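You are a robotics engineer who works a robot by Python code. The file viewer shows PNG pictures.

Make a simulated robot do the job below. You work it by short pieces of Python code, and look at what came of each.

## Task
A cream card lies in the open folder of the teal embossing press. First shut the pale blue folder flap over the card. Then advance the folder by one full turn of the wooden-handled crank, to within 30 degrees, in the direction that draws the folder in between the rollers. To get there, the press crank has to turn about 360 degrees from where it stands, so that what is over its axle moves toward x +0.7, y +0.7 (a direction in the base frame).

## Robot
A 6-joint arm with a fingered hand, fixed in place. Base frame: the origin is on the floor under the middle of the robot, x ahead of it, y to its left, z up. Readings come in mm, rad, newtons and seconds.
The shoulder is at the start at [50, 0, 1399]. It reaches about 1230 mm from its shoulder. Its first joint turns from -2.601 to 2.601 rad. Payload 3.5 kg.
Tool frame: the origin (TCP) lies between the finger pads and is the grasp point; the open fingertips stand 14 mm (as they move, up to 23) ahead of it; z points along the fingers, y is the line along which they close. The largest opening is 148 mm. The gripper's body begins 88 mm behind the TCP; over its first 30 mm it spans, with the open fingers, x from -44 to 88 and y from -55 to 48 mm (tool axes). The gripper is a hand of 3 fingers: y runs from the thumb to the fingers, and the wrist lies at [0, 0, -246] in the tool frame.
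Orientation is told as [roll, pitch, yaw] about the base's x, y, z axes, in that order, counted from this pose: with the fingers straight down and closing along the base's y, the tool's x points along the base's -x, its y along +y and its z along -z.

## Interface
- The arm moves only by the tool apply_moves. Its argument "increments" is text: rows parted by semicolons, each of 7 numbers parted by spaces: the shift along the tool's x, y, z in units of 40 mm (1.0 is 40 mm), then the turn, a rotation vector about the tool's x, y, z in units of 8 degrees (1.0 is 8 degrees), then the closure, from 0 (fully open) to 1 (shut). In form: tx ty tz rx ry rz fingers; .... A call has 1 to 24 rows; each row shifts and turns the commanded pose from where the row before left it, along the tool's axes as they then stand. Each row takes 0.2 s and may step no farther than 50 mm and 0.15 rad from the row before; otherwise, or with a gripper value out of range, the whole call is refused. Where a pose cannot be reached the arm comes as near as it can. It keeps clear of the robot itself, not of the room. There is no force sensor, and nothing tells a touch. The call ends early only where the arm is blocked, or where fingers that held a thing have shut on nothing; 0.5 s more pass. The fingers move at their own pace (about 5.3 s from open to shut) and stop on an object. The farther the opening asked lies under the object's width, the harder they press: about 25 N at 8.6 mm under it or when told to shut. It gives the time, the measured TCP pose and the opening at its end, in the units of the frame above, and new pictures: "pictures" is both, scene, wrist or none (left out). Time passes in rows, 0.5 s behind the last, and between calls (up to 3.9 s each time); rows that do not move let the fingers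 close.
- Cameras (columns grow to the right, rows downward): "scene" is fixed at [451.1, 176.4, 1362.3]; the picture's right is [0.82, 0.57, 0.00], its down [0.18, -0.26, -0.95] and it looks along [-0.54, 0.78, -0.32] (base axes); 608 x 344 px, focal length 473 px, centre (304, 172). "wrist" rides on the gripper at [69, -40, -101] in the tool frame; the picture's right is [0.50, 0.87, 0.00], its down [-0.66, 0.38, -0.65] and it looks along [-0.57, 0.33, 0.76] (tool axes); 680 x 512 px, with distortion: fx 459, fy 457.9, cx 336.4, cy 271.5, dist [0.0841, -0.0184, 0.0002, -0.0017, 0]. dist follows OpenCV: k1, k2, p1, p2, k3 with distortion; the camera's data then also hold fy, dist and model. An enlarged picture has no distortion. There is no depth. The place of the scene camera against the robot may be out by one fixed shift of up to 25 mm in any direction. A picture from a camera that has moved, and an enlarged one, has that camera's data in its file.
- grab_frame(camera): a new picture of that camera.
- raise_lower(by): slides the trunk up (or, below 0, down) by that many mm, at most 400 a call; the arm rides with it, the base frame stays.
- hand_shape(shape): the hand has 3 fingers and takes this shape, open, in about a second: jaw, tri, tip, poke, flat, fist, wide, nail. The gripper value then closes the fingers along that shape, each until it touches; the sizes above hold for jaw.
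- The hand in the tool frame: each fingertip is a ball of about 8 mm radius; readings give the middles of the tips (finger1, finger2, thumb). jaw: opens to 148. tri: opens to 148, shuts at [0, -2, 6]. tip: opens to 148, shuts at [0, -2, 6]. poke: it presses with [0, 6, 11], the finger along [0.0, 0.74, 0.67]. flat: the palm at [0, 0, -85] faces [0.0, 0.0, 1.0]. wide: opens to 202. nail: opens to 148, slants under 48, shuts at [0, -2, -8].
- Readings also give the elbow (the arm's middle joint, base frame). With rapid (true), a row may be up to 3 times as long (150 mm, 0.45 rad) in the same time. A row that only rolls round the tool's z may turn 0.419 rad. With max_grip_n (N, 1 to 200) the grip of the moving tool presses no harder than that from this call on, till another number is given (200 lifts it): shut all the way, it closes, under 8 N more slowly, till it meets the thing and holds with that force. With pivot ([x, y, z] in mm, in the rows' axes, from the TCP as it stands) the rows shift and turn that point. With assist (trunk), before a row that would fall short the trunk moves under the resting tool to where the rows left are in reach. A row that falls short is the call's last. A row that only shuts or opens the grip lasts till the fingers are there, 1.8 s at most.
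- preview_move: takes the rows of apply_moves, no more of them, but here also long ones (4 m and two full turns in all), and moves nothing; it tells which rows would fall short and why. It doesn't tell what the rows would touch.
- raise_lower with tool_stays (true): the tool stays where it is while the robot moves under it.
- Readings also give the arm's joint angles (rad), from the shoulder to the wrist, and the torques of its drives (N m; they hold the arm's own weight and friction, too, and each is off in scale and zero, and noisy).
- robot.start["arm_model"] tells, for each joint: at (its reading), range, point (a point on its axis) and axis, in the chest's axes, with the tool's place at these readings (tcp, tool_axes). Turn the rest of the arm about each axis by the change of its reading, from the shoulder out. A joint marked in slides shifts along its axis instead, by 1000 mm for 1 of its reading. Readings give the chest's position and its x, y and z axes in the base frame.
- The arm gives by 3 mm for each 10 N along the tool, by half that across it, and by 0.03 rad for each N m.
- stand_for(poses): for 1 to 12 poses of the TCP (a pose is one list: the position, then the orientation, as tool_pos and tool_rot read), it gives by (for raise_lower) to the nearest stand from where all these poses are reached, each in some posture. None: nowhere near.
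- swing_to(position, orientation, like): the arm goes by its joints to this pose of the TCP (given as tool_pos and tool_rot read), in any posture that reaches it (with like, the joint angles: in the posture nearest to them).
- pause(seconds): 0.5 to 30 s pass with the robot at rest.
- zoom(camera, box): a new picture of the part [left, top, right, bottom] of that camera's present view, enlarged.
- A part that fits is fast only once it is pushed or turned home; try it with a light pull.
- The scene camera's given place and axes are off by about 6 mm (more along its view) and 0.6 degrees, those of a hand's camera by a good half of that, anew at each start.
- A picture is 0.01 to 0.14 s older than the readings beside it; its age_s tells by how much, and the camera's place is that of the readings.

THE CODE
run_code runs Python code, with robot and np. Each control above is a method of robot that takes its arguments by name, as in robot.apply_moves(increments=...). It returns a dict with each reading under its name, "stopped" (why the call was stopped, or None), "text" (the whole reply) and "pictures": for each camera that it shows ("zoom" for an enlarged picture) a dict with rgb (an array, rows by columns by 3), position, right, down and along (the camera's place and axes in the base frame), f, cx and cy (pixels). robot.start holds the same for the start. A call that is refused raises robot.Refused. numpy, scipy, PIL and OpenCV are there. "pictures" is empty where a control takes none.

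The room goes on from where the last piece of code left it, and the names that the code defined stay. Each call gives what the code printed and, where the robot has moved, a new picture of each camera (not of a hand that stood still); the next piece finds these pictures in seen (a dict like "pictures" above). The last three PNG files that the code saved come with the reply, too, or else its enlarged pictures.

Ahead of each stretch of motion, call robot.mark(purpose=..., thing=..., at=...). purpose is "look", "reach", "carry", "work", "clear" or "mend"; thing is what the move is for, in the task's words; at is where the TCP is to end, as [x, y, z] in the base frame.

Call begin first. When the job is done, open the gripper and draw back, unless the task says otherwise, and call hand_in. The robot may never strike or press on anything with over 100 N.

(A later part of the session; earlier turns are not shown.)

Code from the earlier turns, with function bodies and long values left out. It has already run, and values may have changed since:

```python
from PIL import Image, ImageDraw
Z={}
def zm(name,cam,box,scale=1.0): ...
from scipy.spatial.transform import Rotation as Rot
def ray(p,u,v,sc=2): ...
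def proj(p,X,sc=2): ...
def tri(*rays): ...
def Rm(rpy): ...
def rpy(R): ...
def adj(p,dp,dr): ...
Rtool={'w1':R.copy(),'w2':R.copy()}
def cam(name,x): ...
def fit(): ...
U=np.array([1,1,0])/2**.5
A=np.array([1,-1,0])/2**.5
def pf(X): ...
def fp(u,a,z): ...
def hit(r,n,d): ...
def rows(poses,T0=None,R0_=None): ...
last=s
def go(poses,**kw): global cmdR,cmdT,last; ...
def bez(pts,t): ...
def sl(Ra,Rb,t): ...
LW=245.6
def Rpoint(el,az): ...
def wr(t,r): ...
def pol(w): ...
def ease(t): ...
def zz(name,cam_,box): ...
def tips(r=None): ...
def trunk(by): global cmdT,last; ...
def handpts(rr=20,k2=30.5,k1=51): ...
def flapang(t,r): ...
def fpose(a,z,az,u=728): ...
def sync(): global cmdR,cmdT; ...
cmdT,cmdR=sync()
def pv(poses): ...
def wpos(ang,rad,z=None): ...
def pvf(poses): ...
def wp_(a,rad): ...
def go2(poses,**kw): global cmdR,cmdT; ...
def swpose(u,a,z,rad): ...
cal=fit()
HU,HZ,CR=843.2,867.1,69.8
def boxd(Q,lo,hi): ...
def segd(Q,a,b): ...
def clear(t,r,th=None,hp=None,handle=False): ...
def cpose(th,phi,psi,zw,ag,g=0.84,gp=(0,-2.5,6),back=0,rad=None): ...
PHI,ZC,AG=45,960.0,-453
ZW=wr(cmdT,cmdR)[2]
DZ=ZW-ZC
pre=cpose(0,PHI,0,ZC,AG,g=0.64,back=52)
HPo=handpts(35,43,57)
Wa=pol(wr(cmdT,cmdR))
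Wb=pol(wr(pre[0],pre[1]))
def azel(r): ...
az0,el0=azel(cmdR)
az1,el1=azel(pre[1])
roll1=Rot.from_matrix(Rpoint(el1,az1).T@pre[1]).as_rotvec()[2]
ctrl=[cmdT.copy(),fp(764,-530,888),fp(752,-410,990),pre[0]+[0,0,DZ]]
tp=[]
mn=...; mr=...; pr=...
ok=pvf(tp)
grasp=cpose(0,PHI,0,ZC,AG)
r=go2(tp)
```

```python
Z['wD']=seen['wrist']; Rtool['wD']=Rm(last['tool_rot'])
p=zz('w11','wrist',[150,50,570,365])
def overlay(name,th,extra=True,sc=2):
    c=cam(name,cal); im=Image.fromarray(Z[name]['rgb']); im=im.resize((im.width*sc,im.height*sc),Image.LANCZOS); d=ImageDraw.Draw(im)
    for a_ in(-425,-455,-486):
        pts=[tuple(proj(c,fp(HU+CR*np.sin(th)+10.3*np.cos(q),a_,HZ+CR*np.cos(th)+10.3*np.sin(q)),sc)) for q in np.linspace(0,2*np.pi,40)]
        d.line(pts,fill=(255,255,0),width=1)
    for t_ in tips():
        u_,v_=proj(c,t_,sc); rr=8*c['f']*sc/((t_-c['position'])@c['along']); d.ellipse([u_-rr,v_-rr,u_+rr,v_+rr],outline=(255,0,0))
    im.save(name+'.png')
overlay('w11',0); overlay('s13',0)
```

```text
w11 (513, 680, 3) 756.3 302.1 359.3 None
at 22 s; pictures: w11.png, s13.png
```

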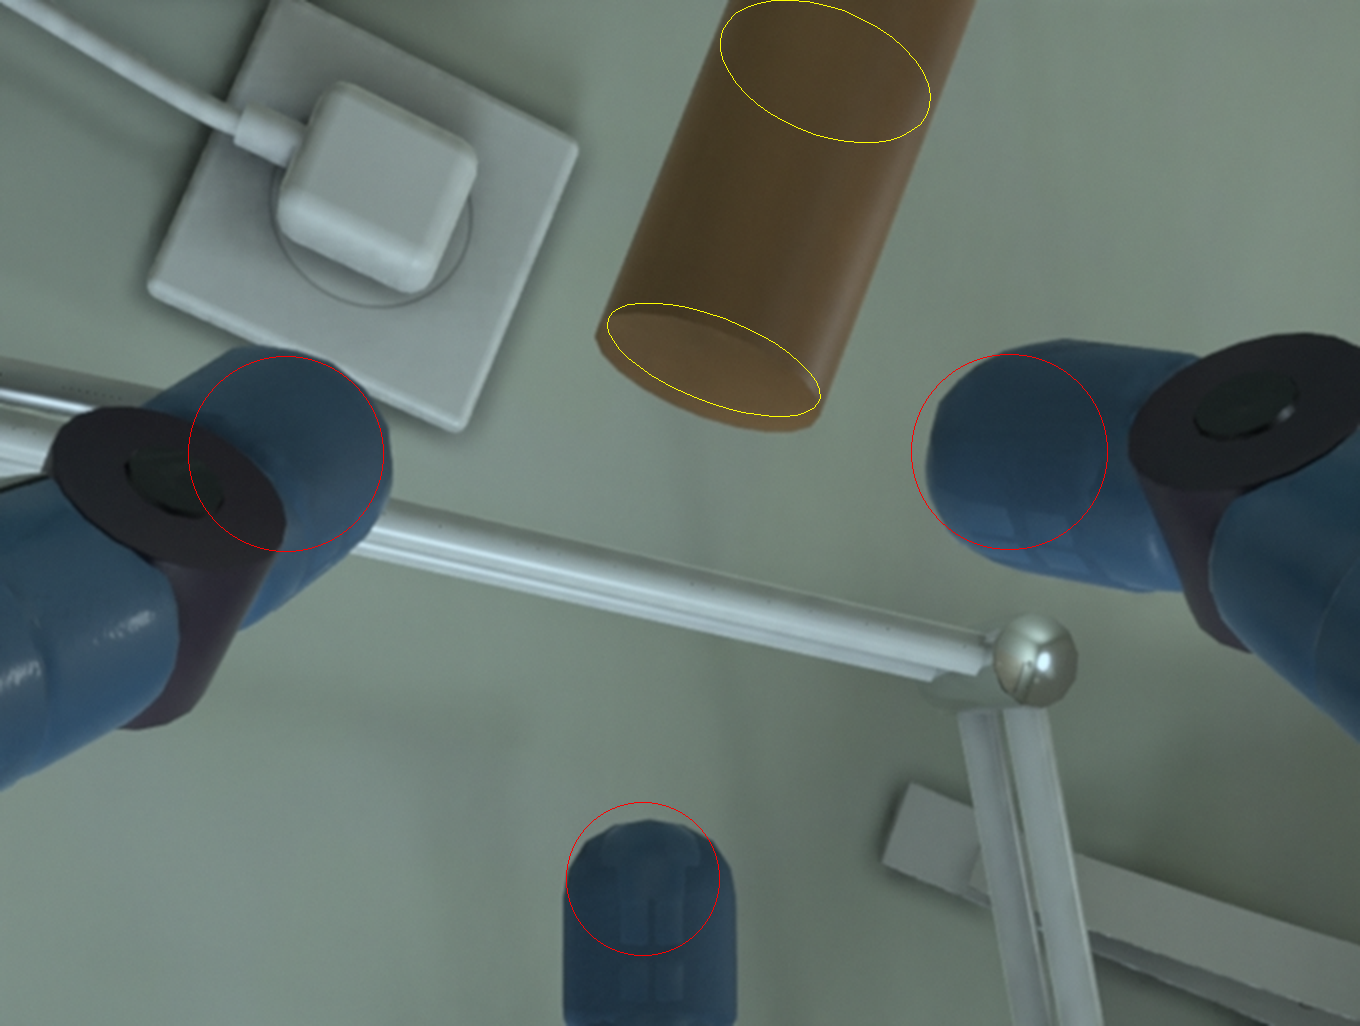

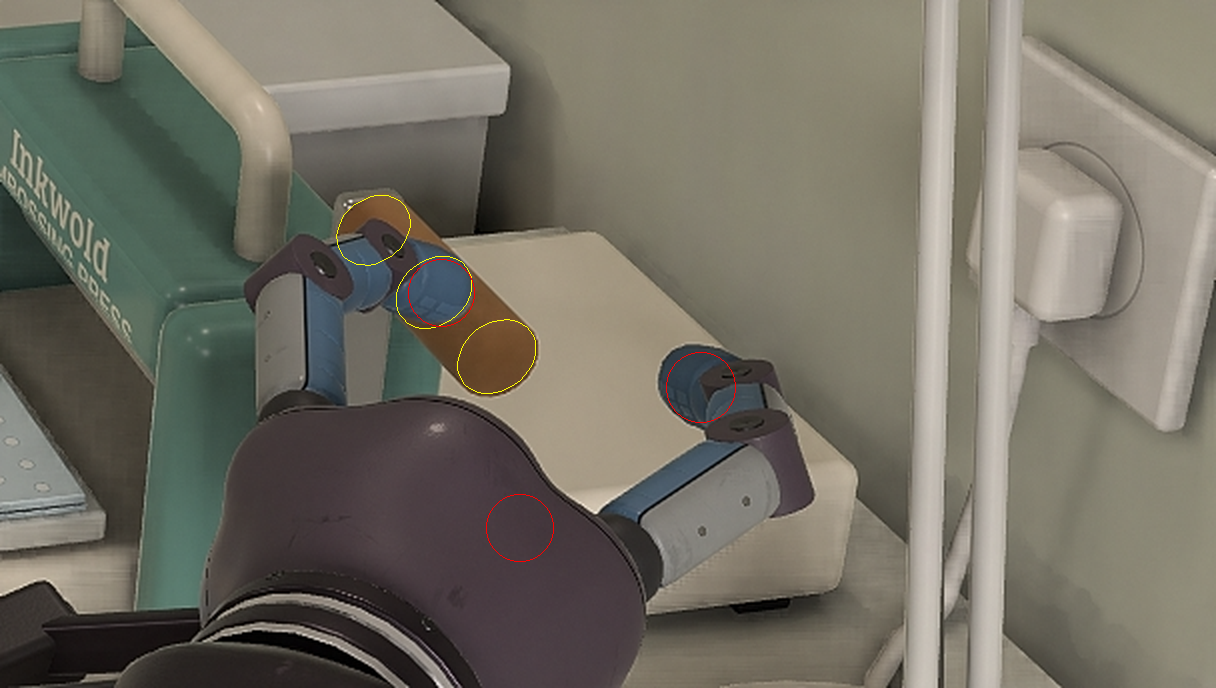

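```python
HU,HZ=843.2,866.8
gp=[cpose(0,PHI,0,ZC,AG,g=g_,back=b_) for b_,g_ in((45,.64),(34,.64),(21,.64),(10,.66),(3,.69),(0,.72))]
gp.append((gp[-1][0],gp[-1][1],1.0))
for p_ in gp: print({k:round(v) for k,v in clear(p_[0],p_[1],0,HPo,True).items() if v<60})
ok=pvf(gp); print(ok); assert ok.startswith('every')
r=go2(gp); rd6=last
zz('w12','wrist',[150,50,570,365]); zz('s14','scene',[410,240,590,342]); overlay('w12',0); overlay('s14',0)
for t_ in tips(): q=pf(t_); print(q,np.hypot(q[0]-HU,q[2]-HZ-CR))
```

```text
{'punch': 49, 'crank': 51, 'handle': 11}
{'punch': 53, 'crank': 41, 'handle': 11}
{'punch': 60, 'crank': 29, 'handle': 11}
{'press': 52, 'crank': 20, 'handle': 11}
{'press': 45, 'crank': 16, 'handle': 9}
{'press': 42, 'crank': 14, 'handle': 9}
{'press': 42, 'crank': 14, 'handle': 9}
every row is in reach
time_s: 24.4
tool_pos: [275.1, 910.7, 939.5]
tool_rot: [1.483, 0.08, -0.007]
finger_gap: 18.2
shape: jaw
fingertips: [[5.2, -0.4, -0.8], [-4.8, 7.5, 1.0], [0.5, -12.6, 1.7]]
joint angles: [-1.244, 0.0, 0.131, 0.131, 1.304, -0.337, -1.237]
joint torques: [0.36, -0.07, 1.26, 1.32, 0.19, 0.61, 0.05]
elbow: [241.6, 570.8, 964.0]
joints allow a turn about the tool's z of: [4.189, -1.745]
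trunk travel left (down, up): [-475.0, 495.0]
chest position: [-0.6, 0.3, 961.0]
chest axes: [[1.0, 0.0002, 0.0002], [-0.0002, 1.0, 0.0], [-0.0002, 0.0, 1.0]]
stopped None pf [ 838.49 -449.44  939.5 ] err [-0.79 -0.68 -0.08] rot err [ 0.23 -0.22 -0.17]
w12 (513, 680, 3) 756.3 302.1 359.3 None
s14 (344, 608, 3) 1593.8 -357.0 -229.3 None
[ 834.24 -452.56  939.59] 9.448088012230874
[ 843.44 -446.77  946.48] 9.879105114087704
[ 837.84 -450.93  926.88] 11.098052232525463
at 25 s; pictures: scene, wrist, w12.png, s14.png
```

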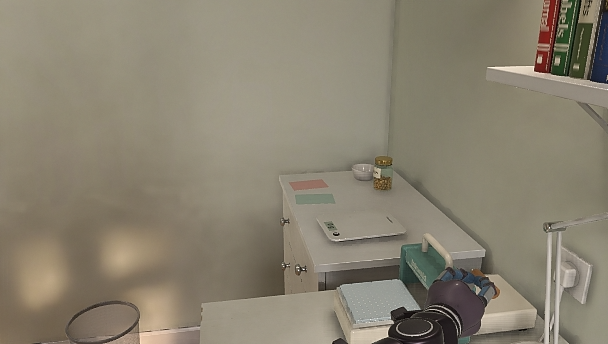

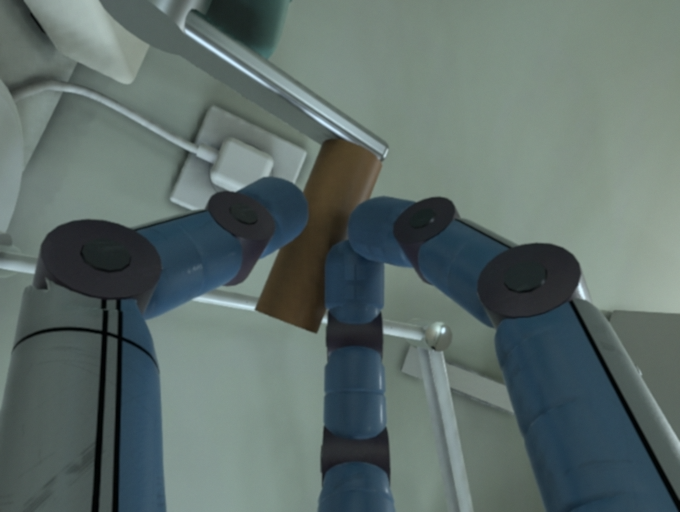

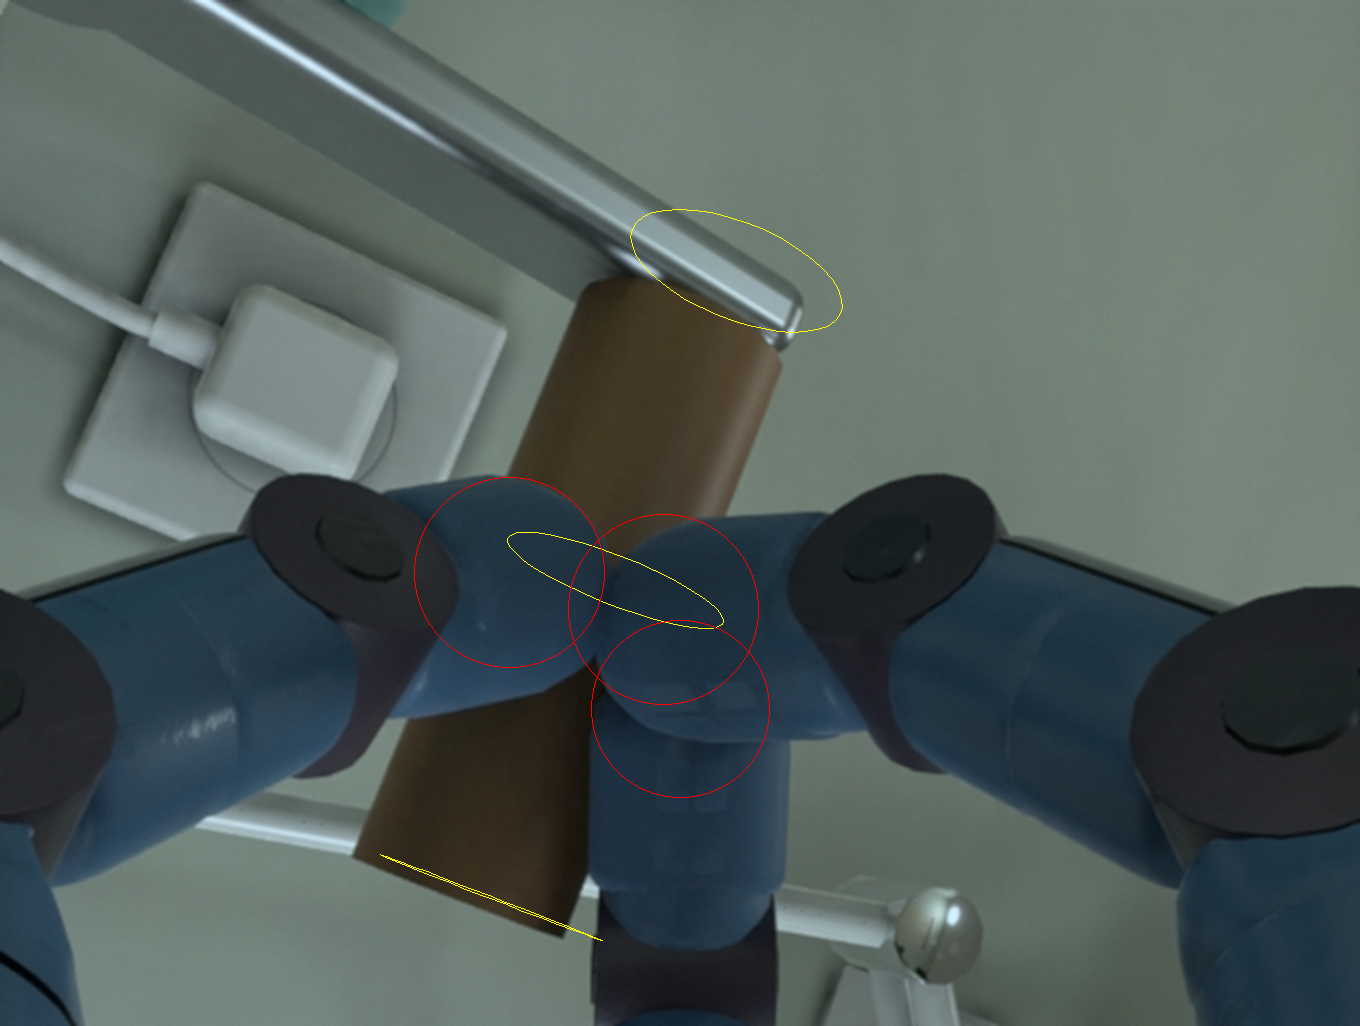

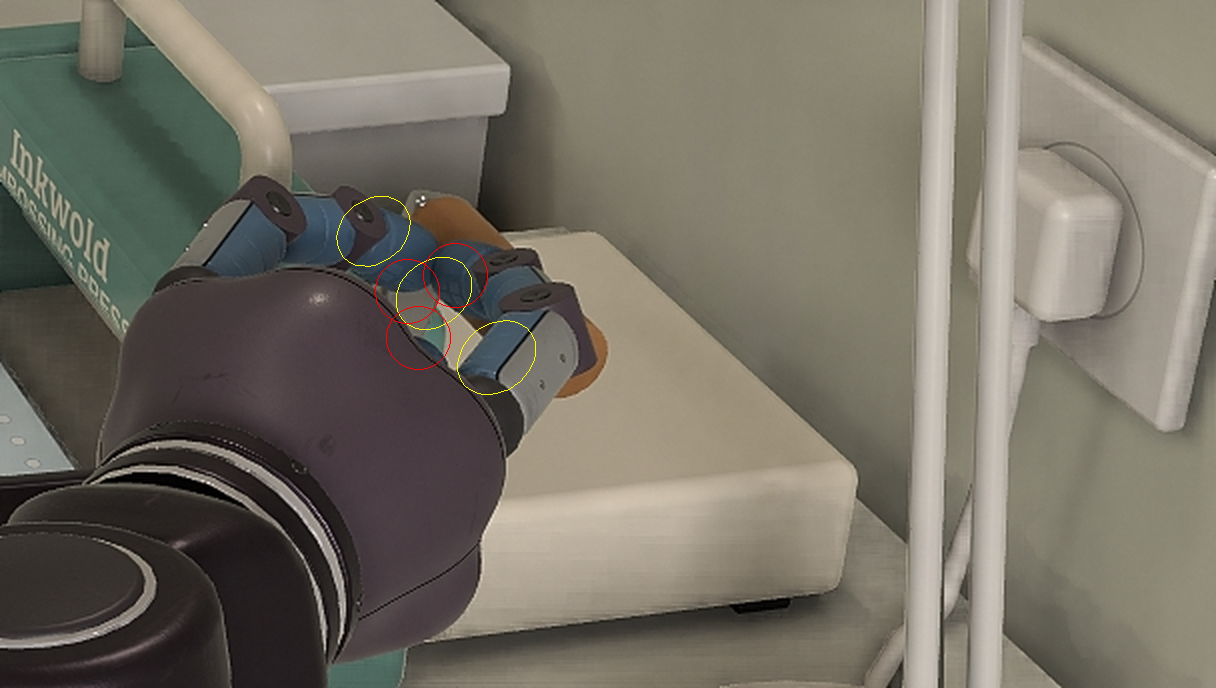

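```python
c=cam('s14',cal); X=pf(hit(ray(c,567,360),A,-424.5)); th0=np.arctan2(X[0]-HU,X[2]-HZ); print(X,np.degrees(th0))
gp=[(cmdT.copy(),cmdR.copy(),0.68)]+[cpose(th0*f,PHI,0,ZC,AG,g=0.68) for f in (0.3,0.75,1.05)]
robot.mark(purpose='mend',thing='wooden-handled crank',at=[float(v) for v in gp[-1][0]])
r=go2(gp); rd7=last
zz('w13','wrist',[150,50,570,365]); zz('s15','scene',[410,240,590,342]); overlay('w13',th0); overlay('s15',th0)
```

```text
[ 861.88 -424.5   934.17] 15.496207260166731
time_s: 27.5
tool_pos: [289.8, 924.1, 935.2]
tool_rot: [1.47, 0.097, -0.01]
finger_gap: 47.5
shape: jaw
fingertips: [[28.4, 16.0, 6.5], [-27.1, 15.9, 5.9], [0.1, -31.9, 6.2]]
joint angles: [-1.232, 0.0, 0.141, 0.141, 1.278, -0.354, -1.199]
joint torques: [0.43, -0.08, 0.13, 0.13, 0.26, 0.2, 0.04]
elbow: [255.0, 588.5, 959.4]
joints allow a turn about the tool's z of: [4.189, -1.745]
trunk travel left (down, up): [-475.0, 495.0]
chest position: [-0.5, 0.4, 961.0]
chest axes: [[1.0, 0.0, 0.0001], [0.0, 1.0, -0.0002], [-0.0001, 0.0002, 1.0]]
stopped None pf [ 858.36 -448.52  935.2 ] err [-0.53  0.24 -1.65] rot err [ 0.31 -0.3   0.18]
w13 (513, 680, 3) 756.3 302.1 359.3 None
s15 (344, 608, 3) 1593.8 -357.0 -229.3 None
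at 27 s; pictures: scene, wrist, w13.png, s15.png
```

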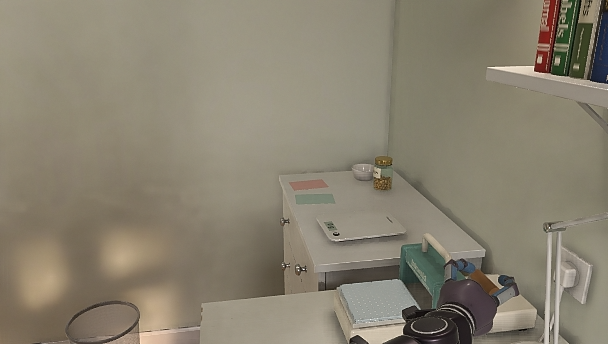

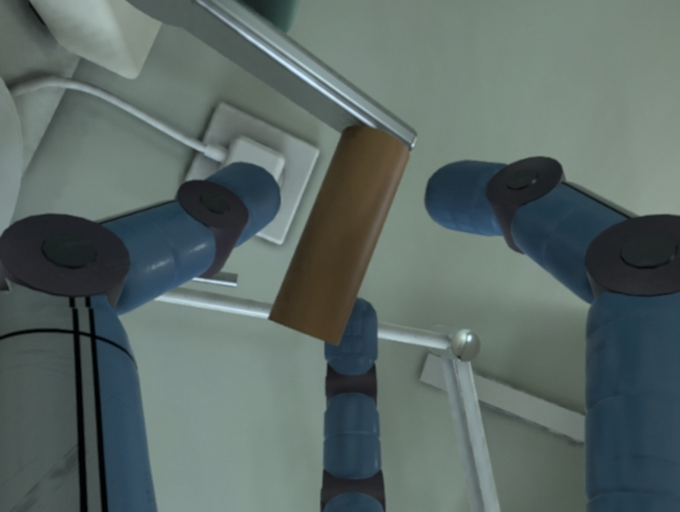

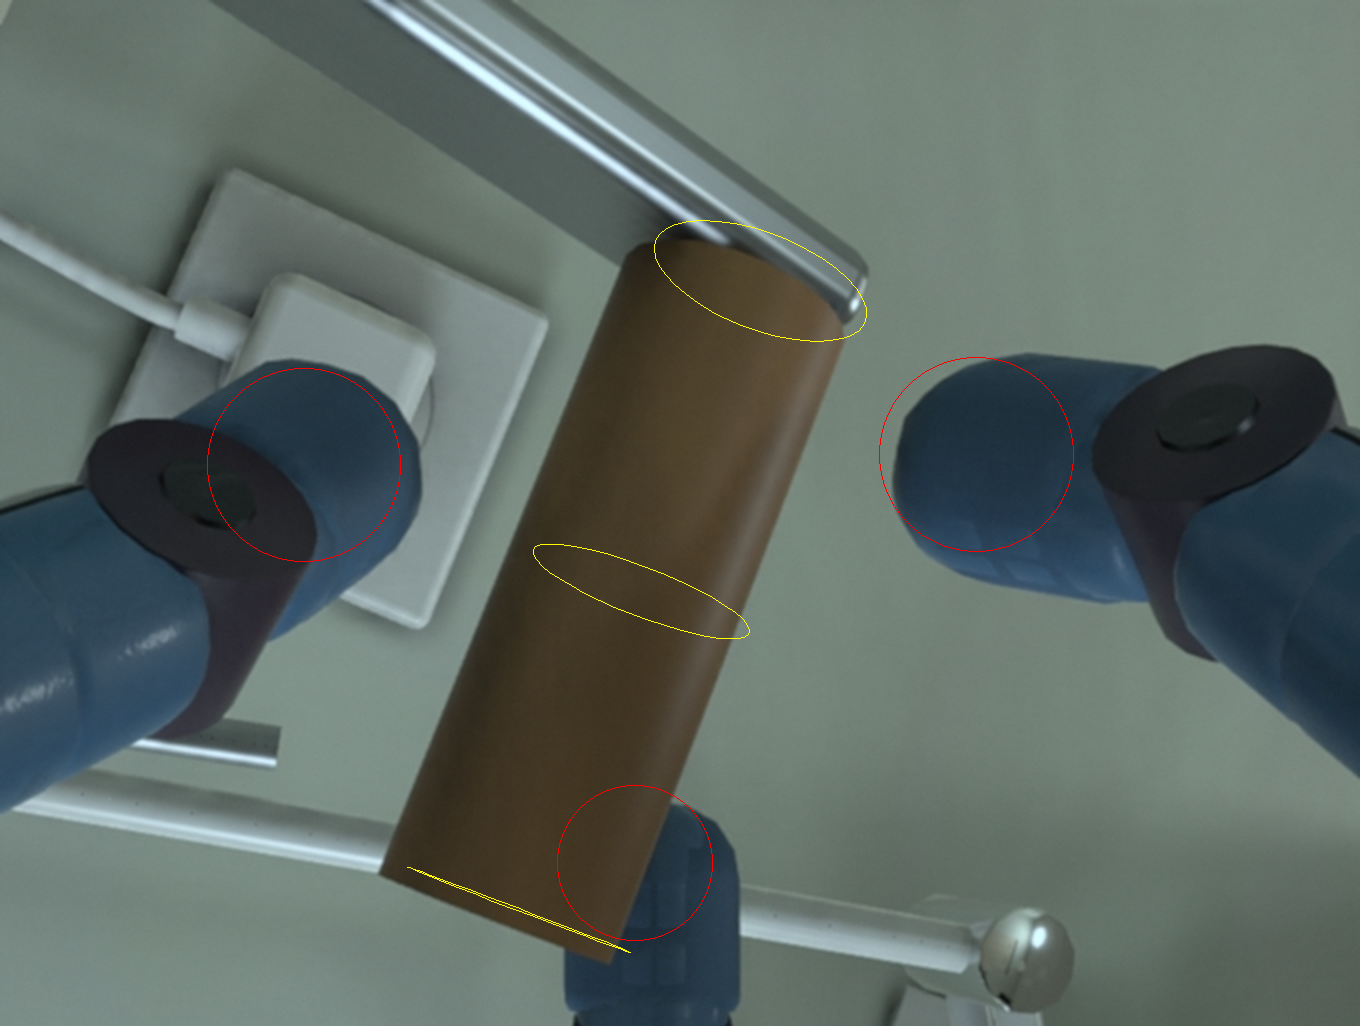

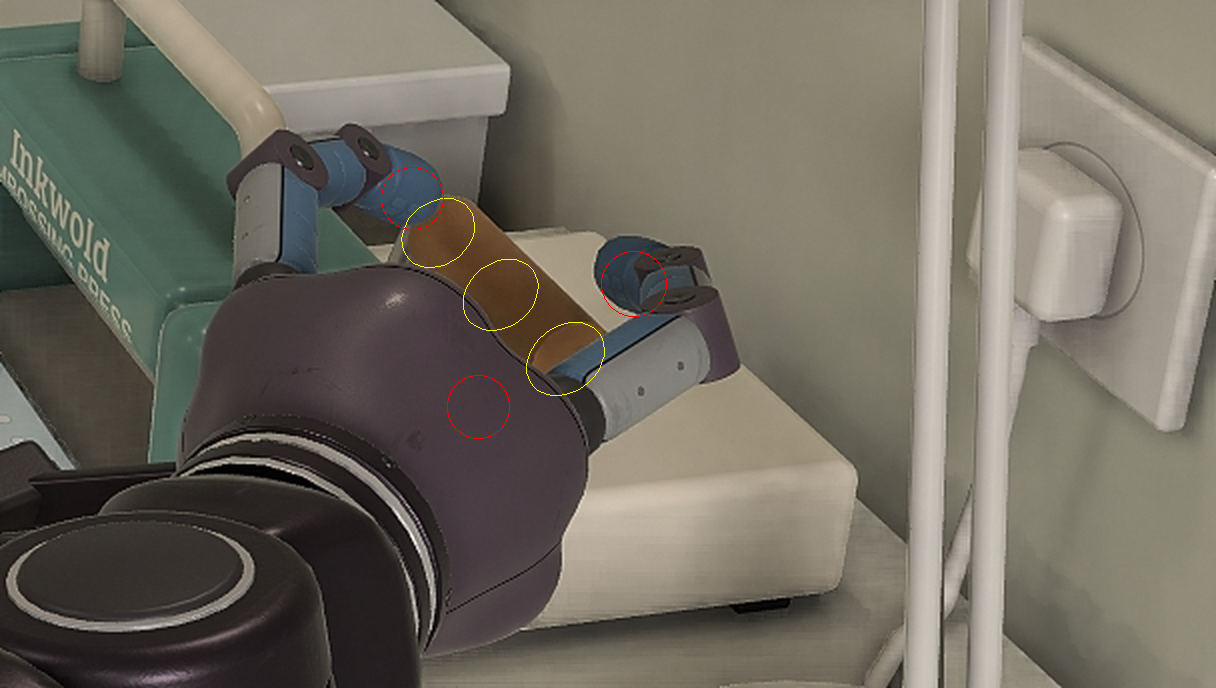

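```python
G=0.84
r=go2([(cmdT.copy(),cmdR.copy(),G)]); rd8=last
zz('w14','wrist',[150,50,570,365]); zz('s16','scene',[410,240,590,342]); overlay('w14',th0*1.05); overlay('s16',th0*1.05)
```

```text
time_s: 28.9
tool_pos: [289.7, 924.2, 935.4]
tool_rot: [1.469, 0.097, -0.002]
finger_gap: 27.2
shape: jaw
fingertips: [[14.2, 9.5, 2.9], [-16.2, 11.8, 4.5], [-0.5, -19.1, 4.8]]
joint angles: [-1.23, 0.0, 0.141, 0.141, 1.285, -0.361, -1.206]
joint torques: [0.29, -0.08, 0.27, 0.24, 0.29, 0.2, -0.02]
elbow: [256.6, 585.0, 962.0]
joints allow a turn about the tool's z of: [4.189, -1.745]
trunk travel left (down, up): [-475.0, 495.0]
chest position: [-0.5, 0.2, 961.0]
chest axes: [[1.0, 0.0, 0.0001], [0.0, 1.0, 0.0], [-0.0001, 0.0, 1.0]]
stopped None pf [ 858.36 -448.66  935.4 ] err [-0.53  0.1  -1.45] rot err [0.41 0.16 0.13]
w14 (513, 680, 3) 756.3 302.1 359.3 None
s16 (344, 608, 3) 1593.8 -357.0 -229.3 None
at 29 s; pictures: scene, wrist, w14.png, s16.png
```

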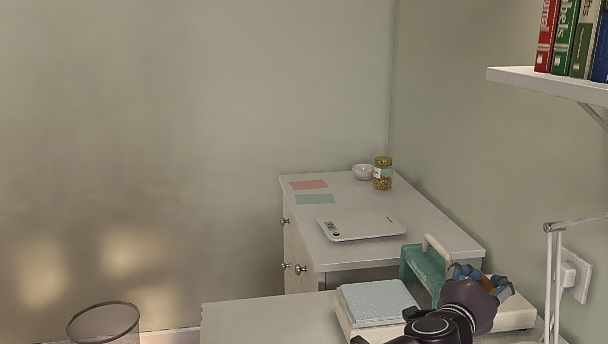

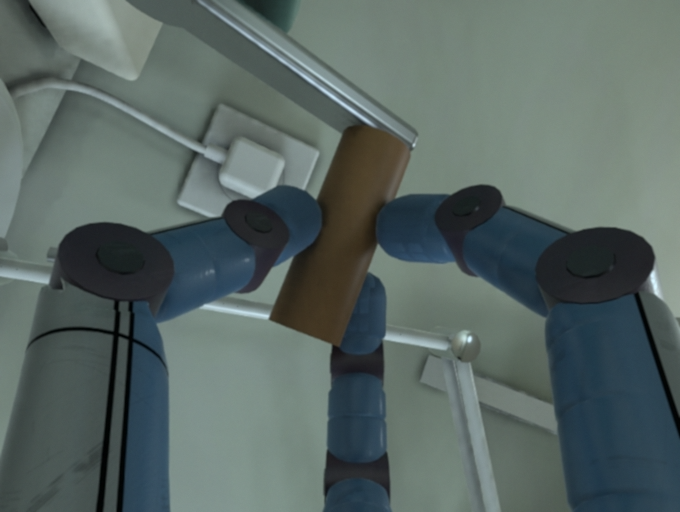

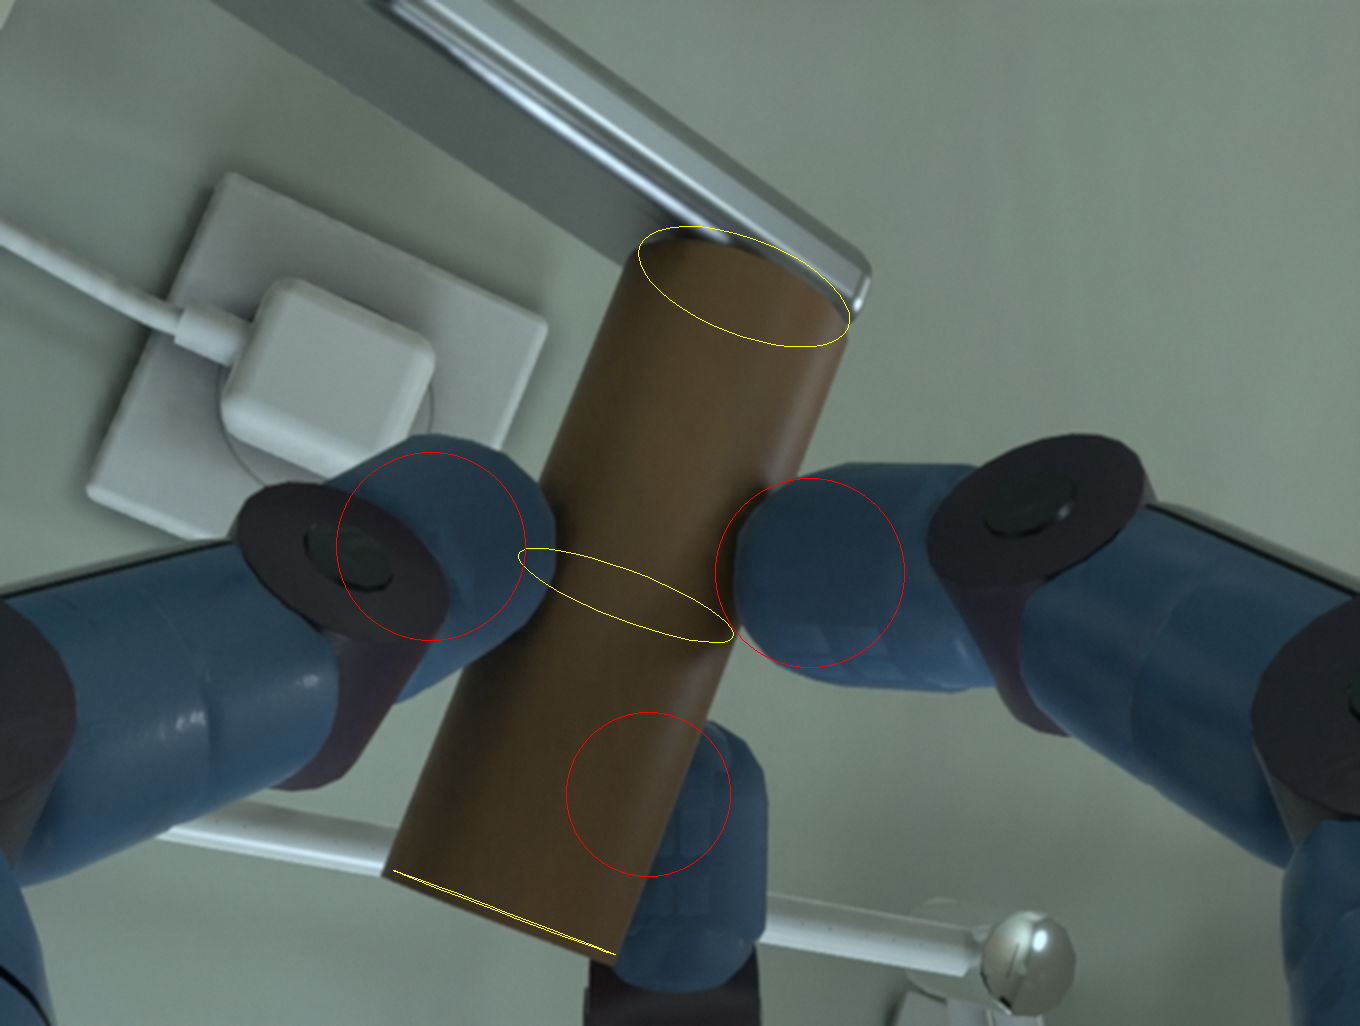

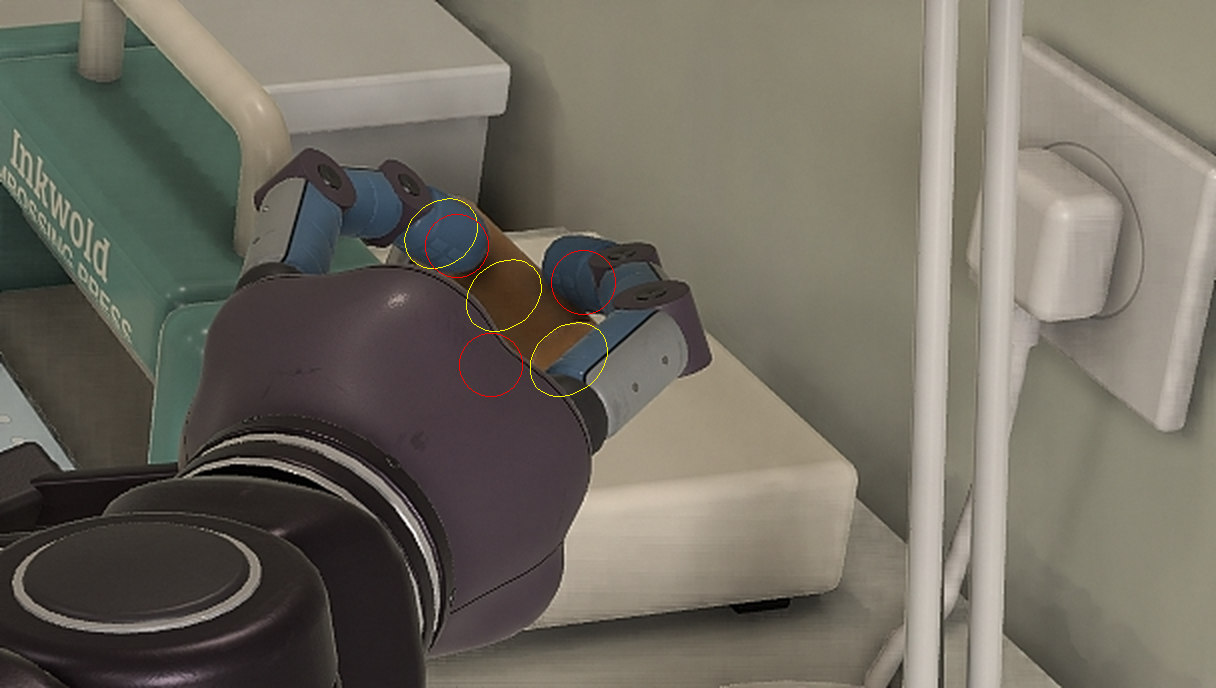

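```python
thc=np.degrees(th0*1.05)
print(pvf([cpose(np.radians(t),PHI,0,ZC,AG,g=G) for t in np.linspace(thc,365,25)[1:]]))
seg=[cpose(np.radians(t),PHI,0,ZC,AG,g=G) for t in np.r_[thc+3,np.linspace(thc+8,122,17),125]]
ok=pvf(seg); print(ok); assert ok.startswith('every')
robot.mark(purpose='work',thing='wooden-handled crank',at=[float(v) for v in grasp[0]])
r=go2(seg); thc=125
zz('w15','wrist',[150,50,570,365]); zz('s17','scene',[330,215,560,344]); overlay('w15',np.radians(thc))
```

```text
every row is in reach
every row is in reach
time_s: 33.3
tool_pos: [316.5, 952.2, 831.7]
tool_rot: [0.908, 0.557, -0.188]
finger_gap: 26.9
shape: jaw
fingertips: [[13.5, 5.4, 2.9], [-18.1, 11.0, 5.8], [0.0, -19.1, 3.9]]
joint angles: [-1.178, 0.0, 0.185, 0.185, 0.742, -0.789, -0.246]
joint torques: [0.83, -0.07, 2.88, 3.11, -0.25, 0.63, -0.04]
elbow: [324.6, 656.2, 961.8]
joints allow a turn about the tool's z of: [3.142, -2.618]
trunk travel left (down, up): [-475.0, 495.0]
chest position: [0.9, -1.5, 959.4]
chest axes: [[1.0, 0.0001, 0.0003], [-0.0001, 1.0, 0.0005], [-0.0003, -0.0005, 1.0]]
stopped None pf [ 897.11 -449.51  831.7 ] err [-2.26 -0.75  0.12] rot err [0.29 0.43 0.16]
w15 (513, 680, 3) 756.3 302.1 359.3 None
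s17 (344, 608, 3) 1249.2 -68.7 -110.7 None
at 33 s; pictures: scene, wrist, s17.png, w15.png
```

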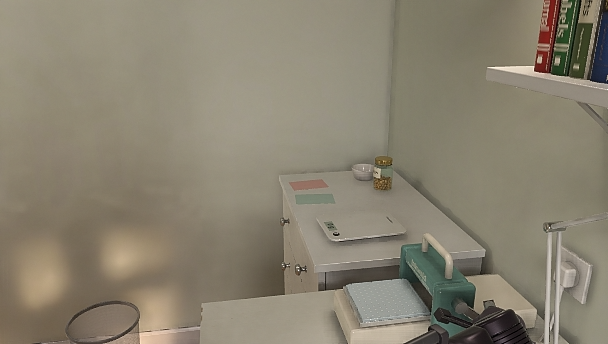

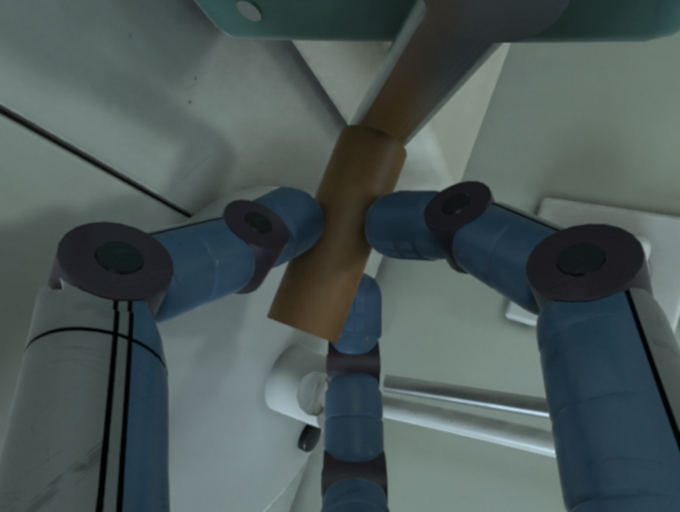

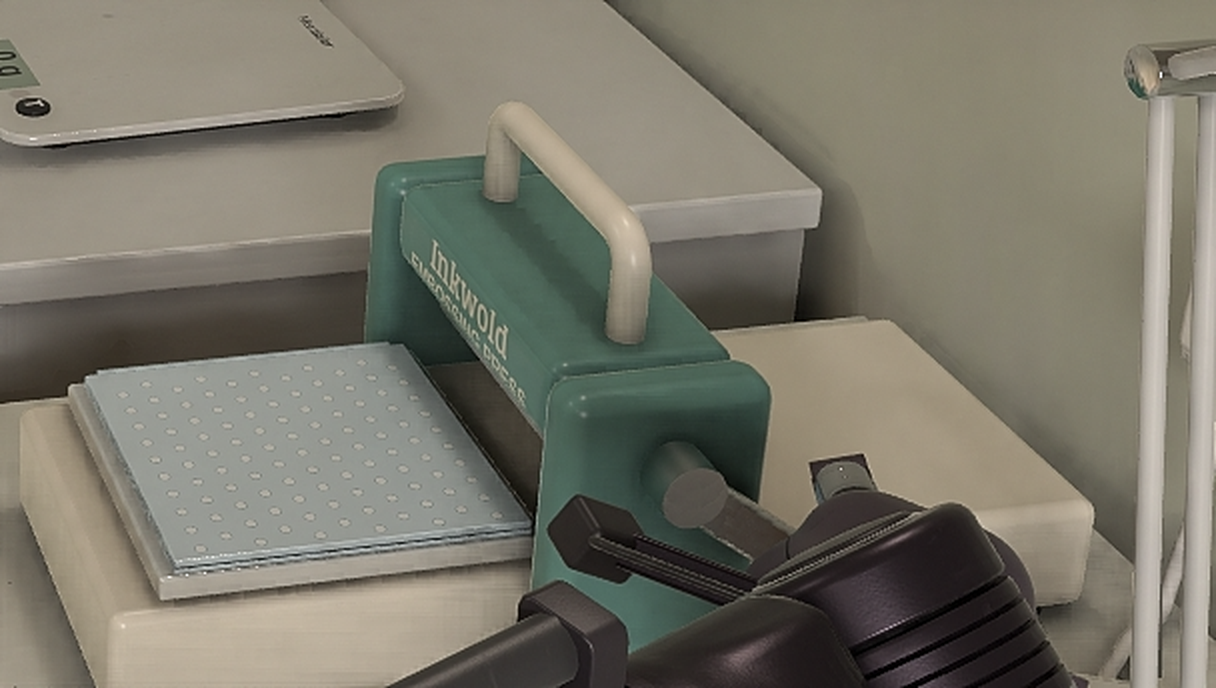

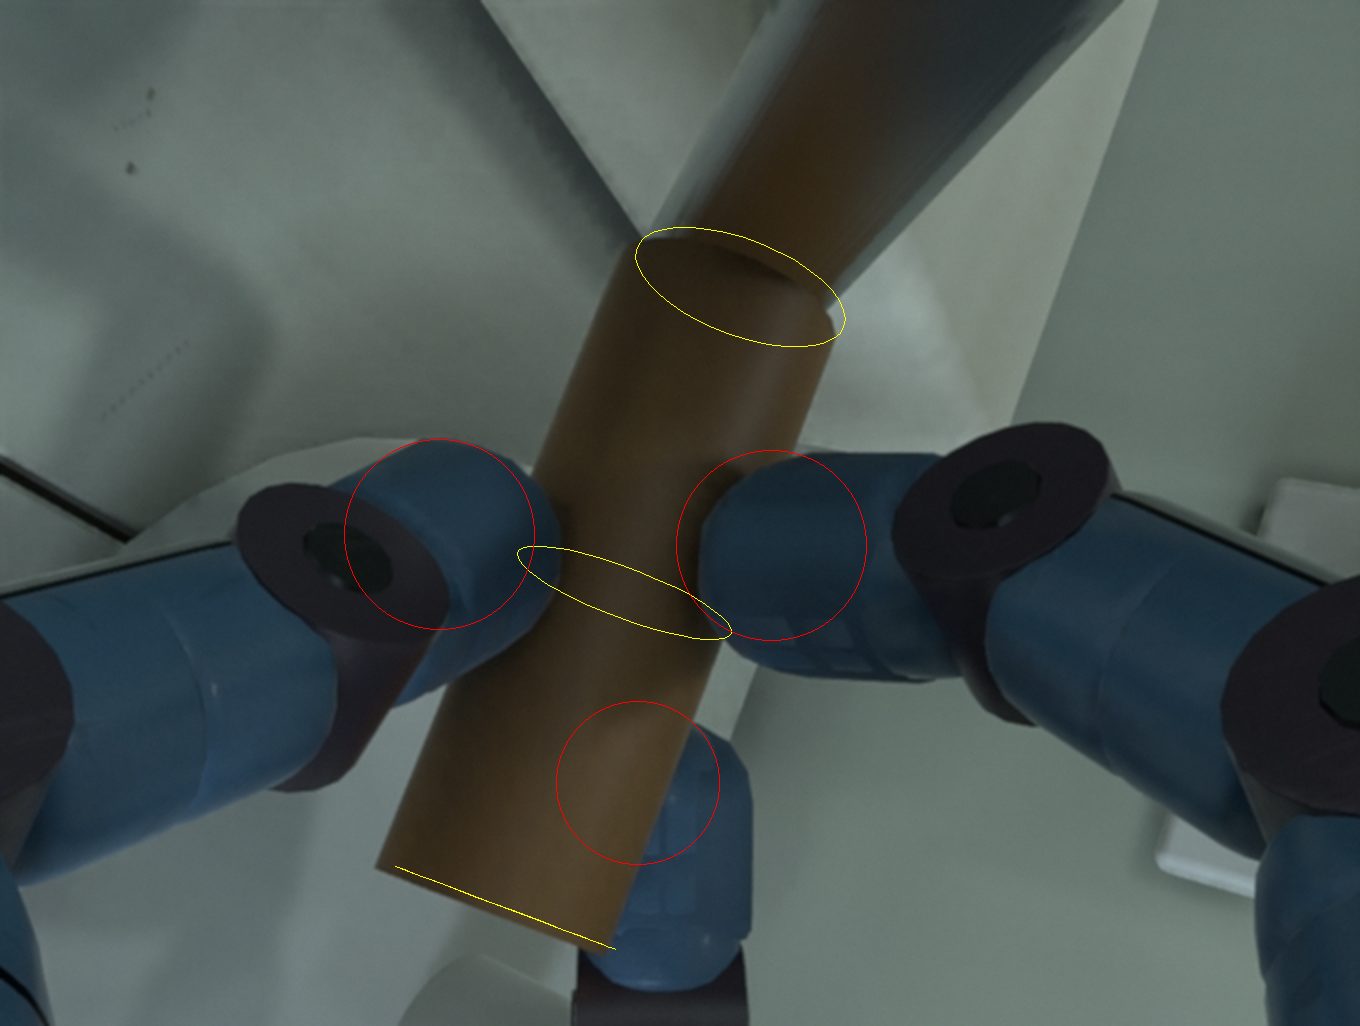

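```python
seg=[cpose(np.radians(t),PHI,0,ZC,AG,g=G) for t in np.r_[thc+3,np.linspace(thc+8,227,17),230]]
ok=pvf(seg); print(ok); assert ok.startswith('every')
r=go2(seg); thc=230
zz('w16','wrist',[150,50,570,365]); zz('s18','scene',[330,215,560,344]); overlay('w16',np.radians(thc))
```

```text
every row is in reach
time_s: 37.7
tool_pos: [241.6, 876.0, 825.3]
tool_rot: [0.86, 0.571, -0.212]
finger_gap: 26.8
shape: jaw
fingertips: [[10.8, 6.1, 2.2], [-18.7, 12.9, 6.2], [0.6, -18.3, 3.9]]
joint angles: [-1.234, 0.0, 0.138, 0.138, 0.681, -0.782, -0.148]
joint torques: [-1.68, -0.04, -2.95, -3.27, 0.65, 0.24, 0.01]
elbow: [256.0, 581.5, 961.6]
joints allow a turn about the tool's z of: [3.142, -2.793]
trunk travel left (down, up): [-475.0, 495.0]
chest position: [0.6, 1.4, 960.8]
chest axes: [[1.0, -0.0001, -0.0001], [0.0001, 1.0, -0.0004], [0.0001, 0.0004, 1.0]]
stopped None pf [ 790.26 -448.59  825.3 ] err [ 1.34  0.17 -1.49] rot err [ 0.61  0.02 -0.19]
w16 (513, 680, 3) 756.3 302.1 359.3 None
s18 (344, 608, 3) 1249.2 -68.7 -110.7 None
at 38 s; pictures: scene, wrist, s18.png, w16.png
```

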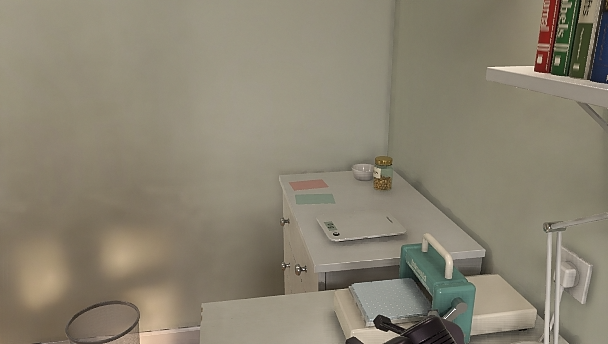

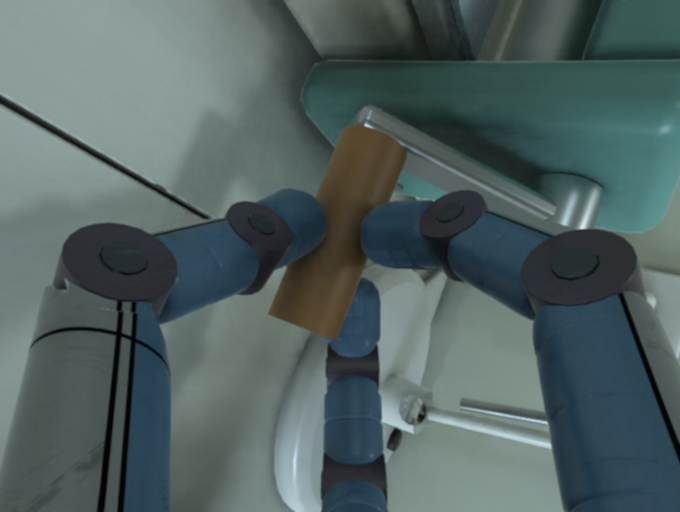

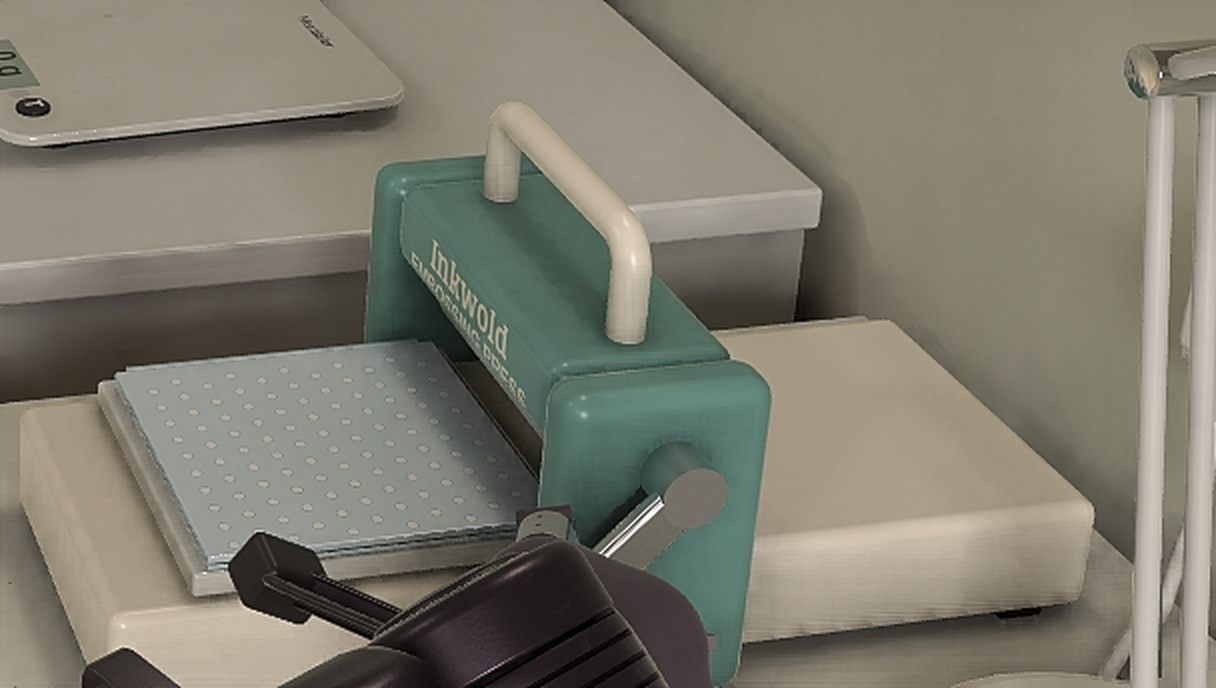

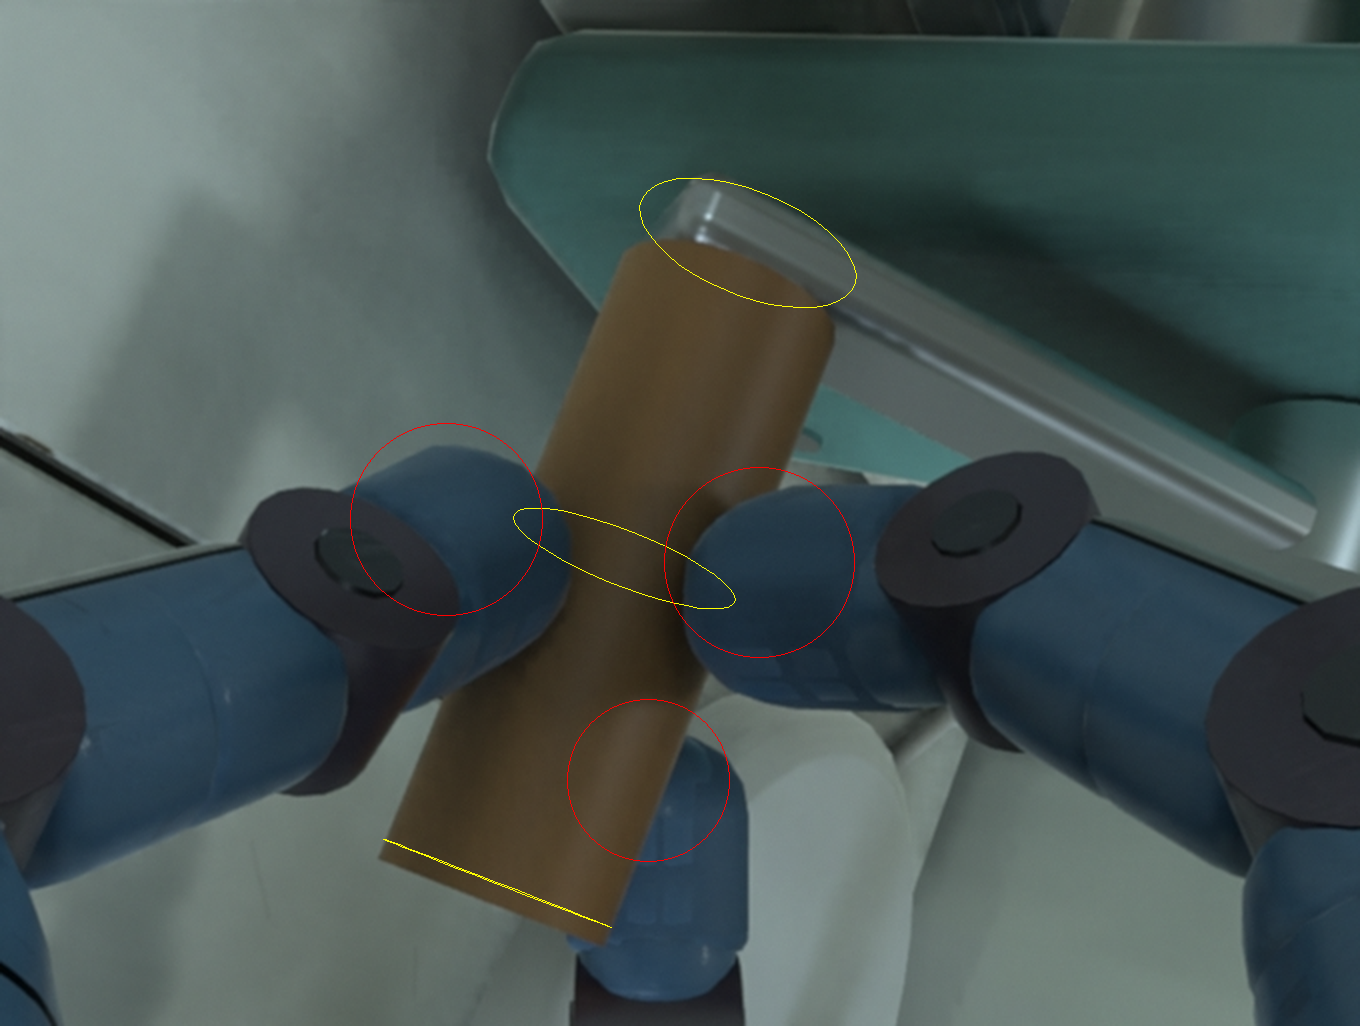

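```python
seg=[cpose(np.radians(t),PHI,0,ZC,AG,g=G) for t in np.r_[thc+3,np.linspace(thc+8,358,21),361]]
ok=pvf(seg); print(ok); assert ok.startswith('every')
r=go2(seg); thc=361
zz('w17','wrist',[150,50,570,365]); zz('s19','scene',[330,215,560,344]); overlay('w17',np.radians(thc)); overlay('s19',np.radians(360))
```

```text
every row is in reach
time_s: 42.8
tool_pos: [277.3, 912.7, 937.2]
tool_rot: [1.48, 0.079, -0.003]
finger_gap: 23.8
shape: jaw
fingertips: [[17.3, 10.0, 6.2], [-17.0, 10.0, 5.9], [1.2, -20.0, 6.5]]
joint angles: [-1.241, 0.0, 0.133, 0.133, 1.304, -0.347, -1.237]
joint torques: [0.27, -0.08, 0.09, 0.06, 0.38, 0.34, -0.01]
elbow: [246.3, 570.9, 961.7]
joints allow a turn about the tool's z of: [4.189, -1.745]
trunk travel left (down, up): [-475.0, 495.0]
chest position: [0.4, 1.2, 961.1]
chest axes: [[1.0, 0.0, 0.0001], [0.0, 1.0, -0.0002], [-0.0001, 0.0002, 1.0]]
stopped None pf [ 841.46 -449.3   937.2 ] err [ 0.96 -0.54 -2.37] rot err [ 0.42  0.01 -0.25]
w17 (513, 680, 3) 756.3 302.1 359.3 None
s19 (344, 608, 3) 1249.2 -68.7 -110.7 None
at 43 s; pictures: scene, wrist, w17.png, s19.png
```

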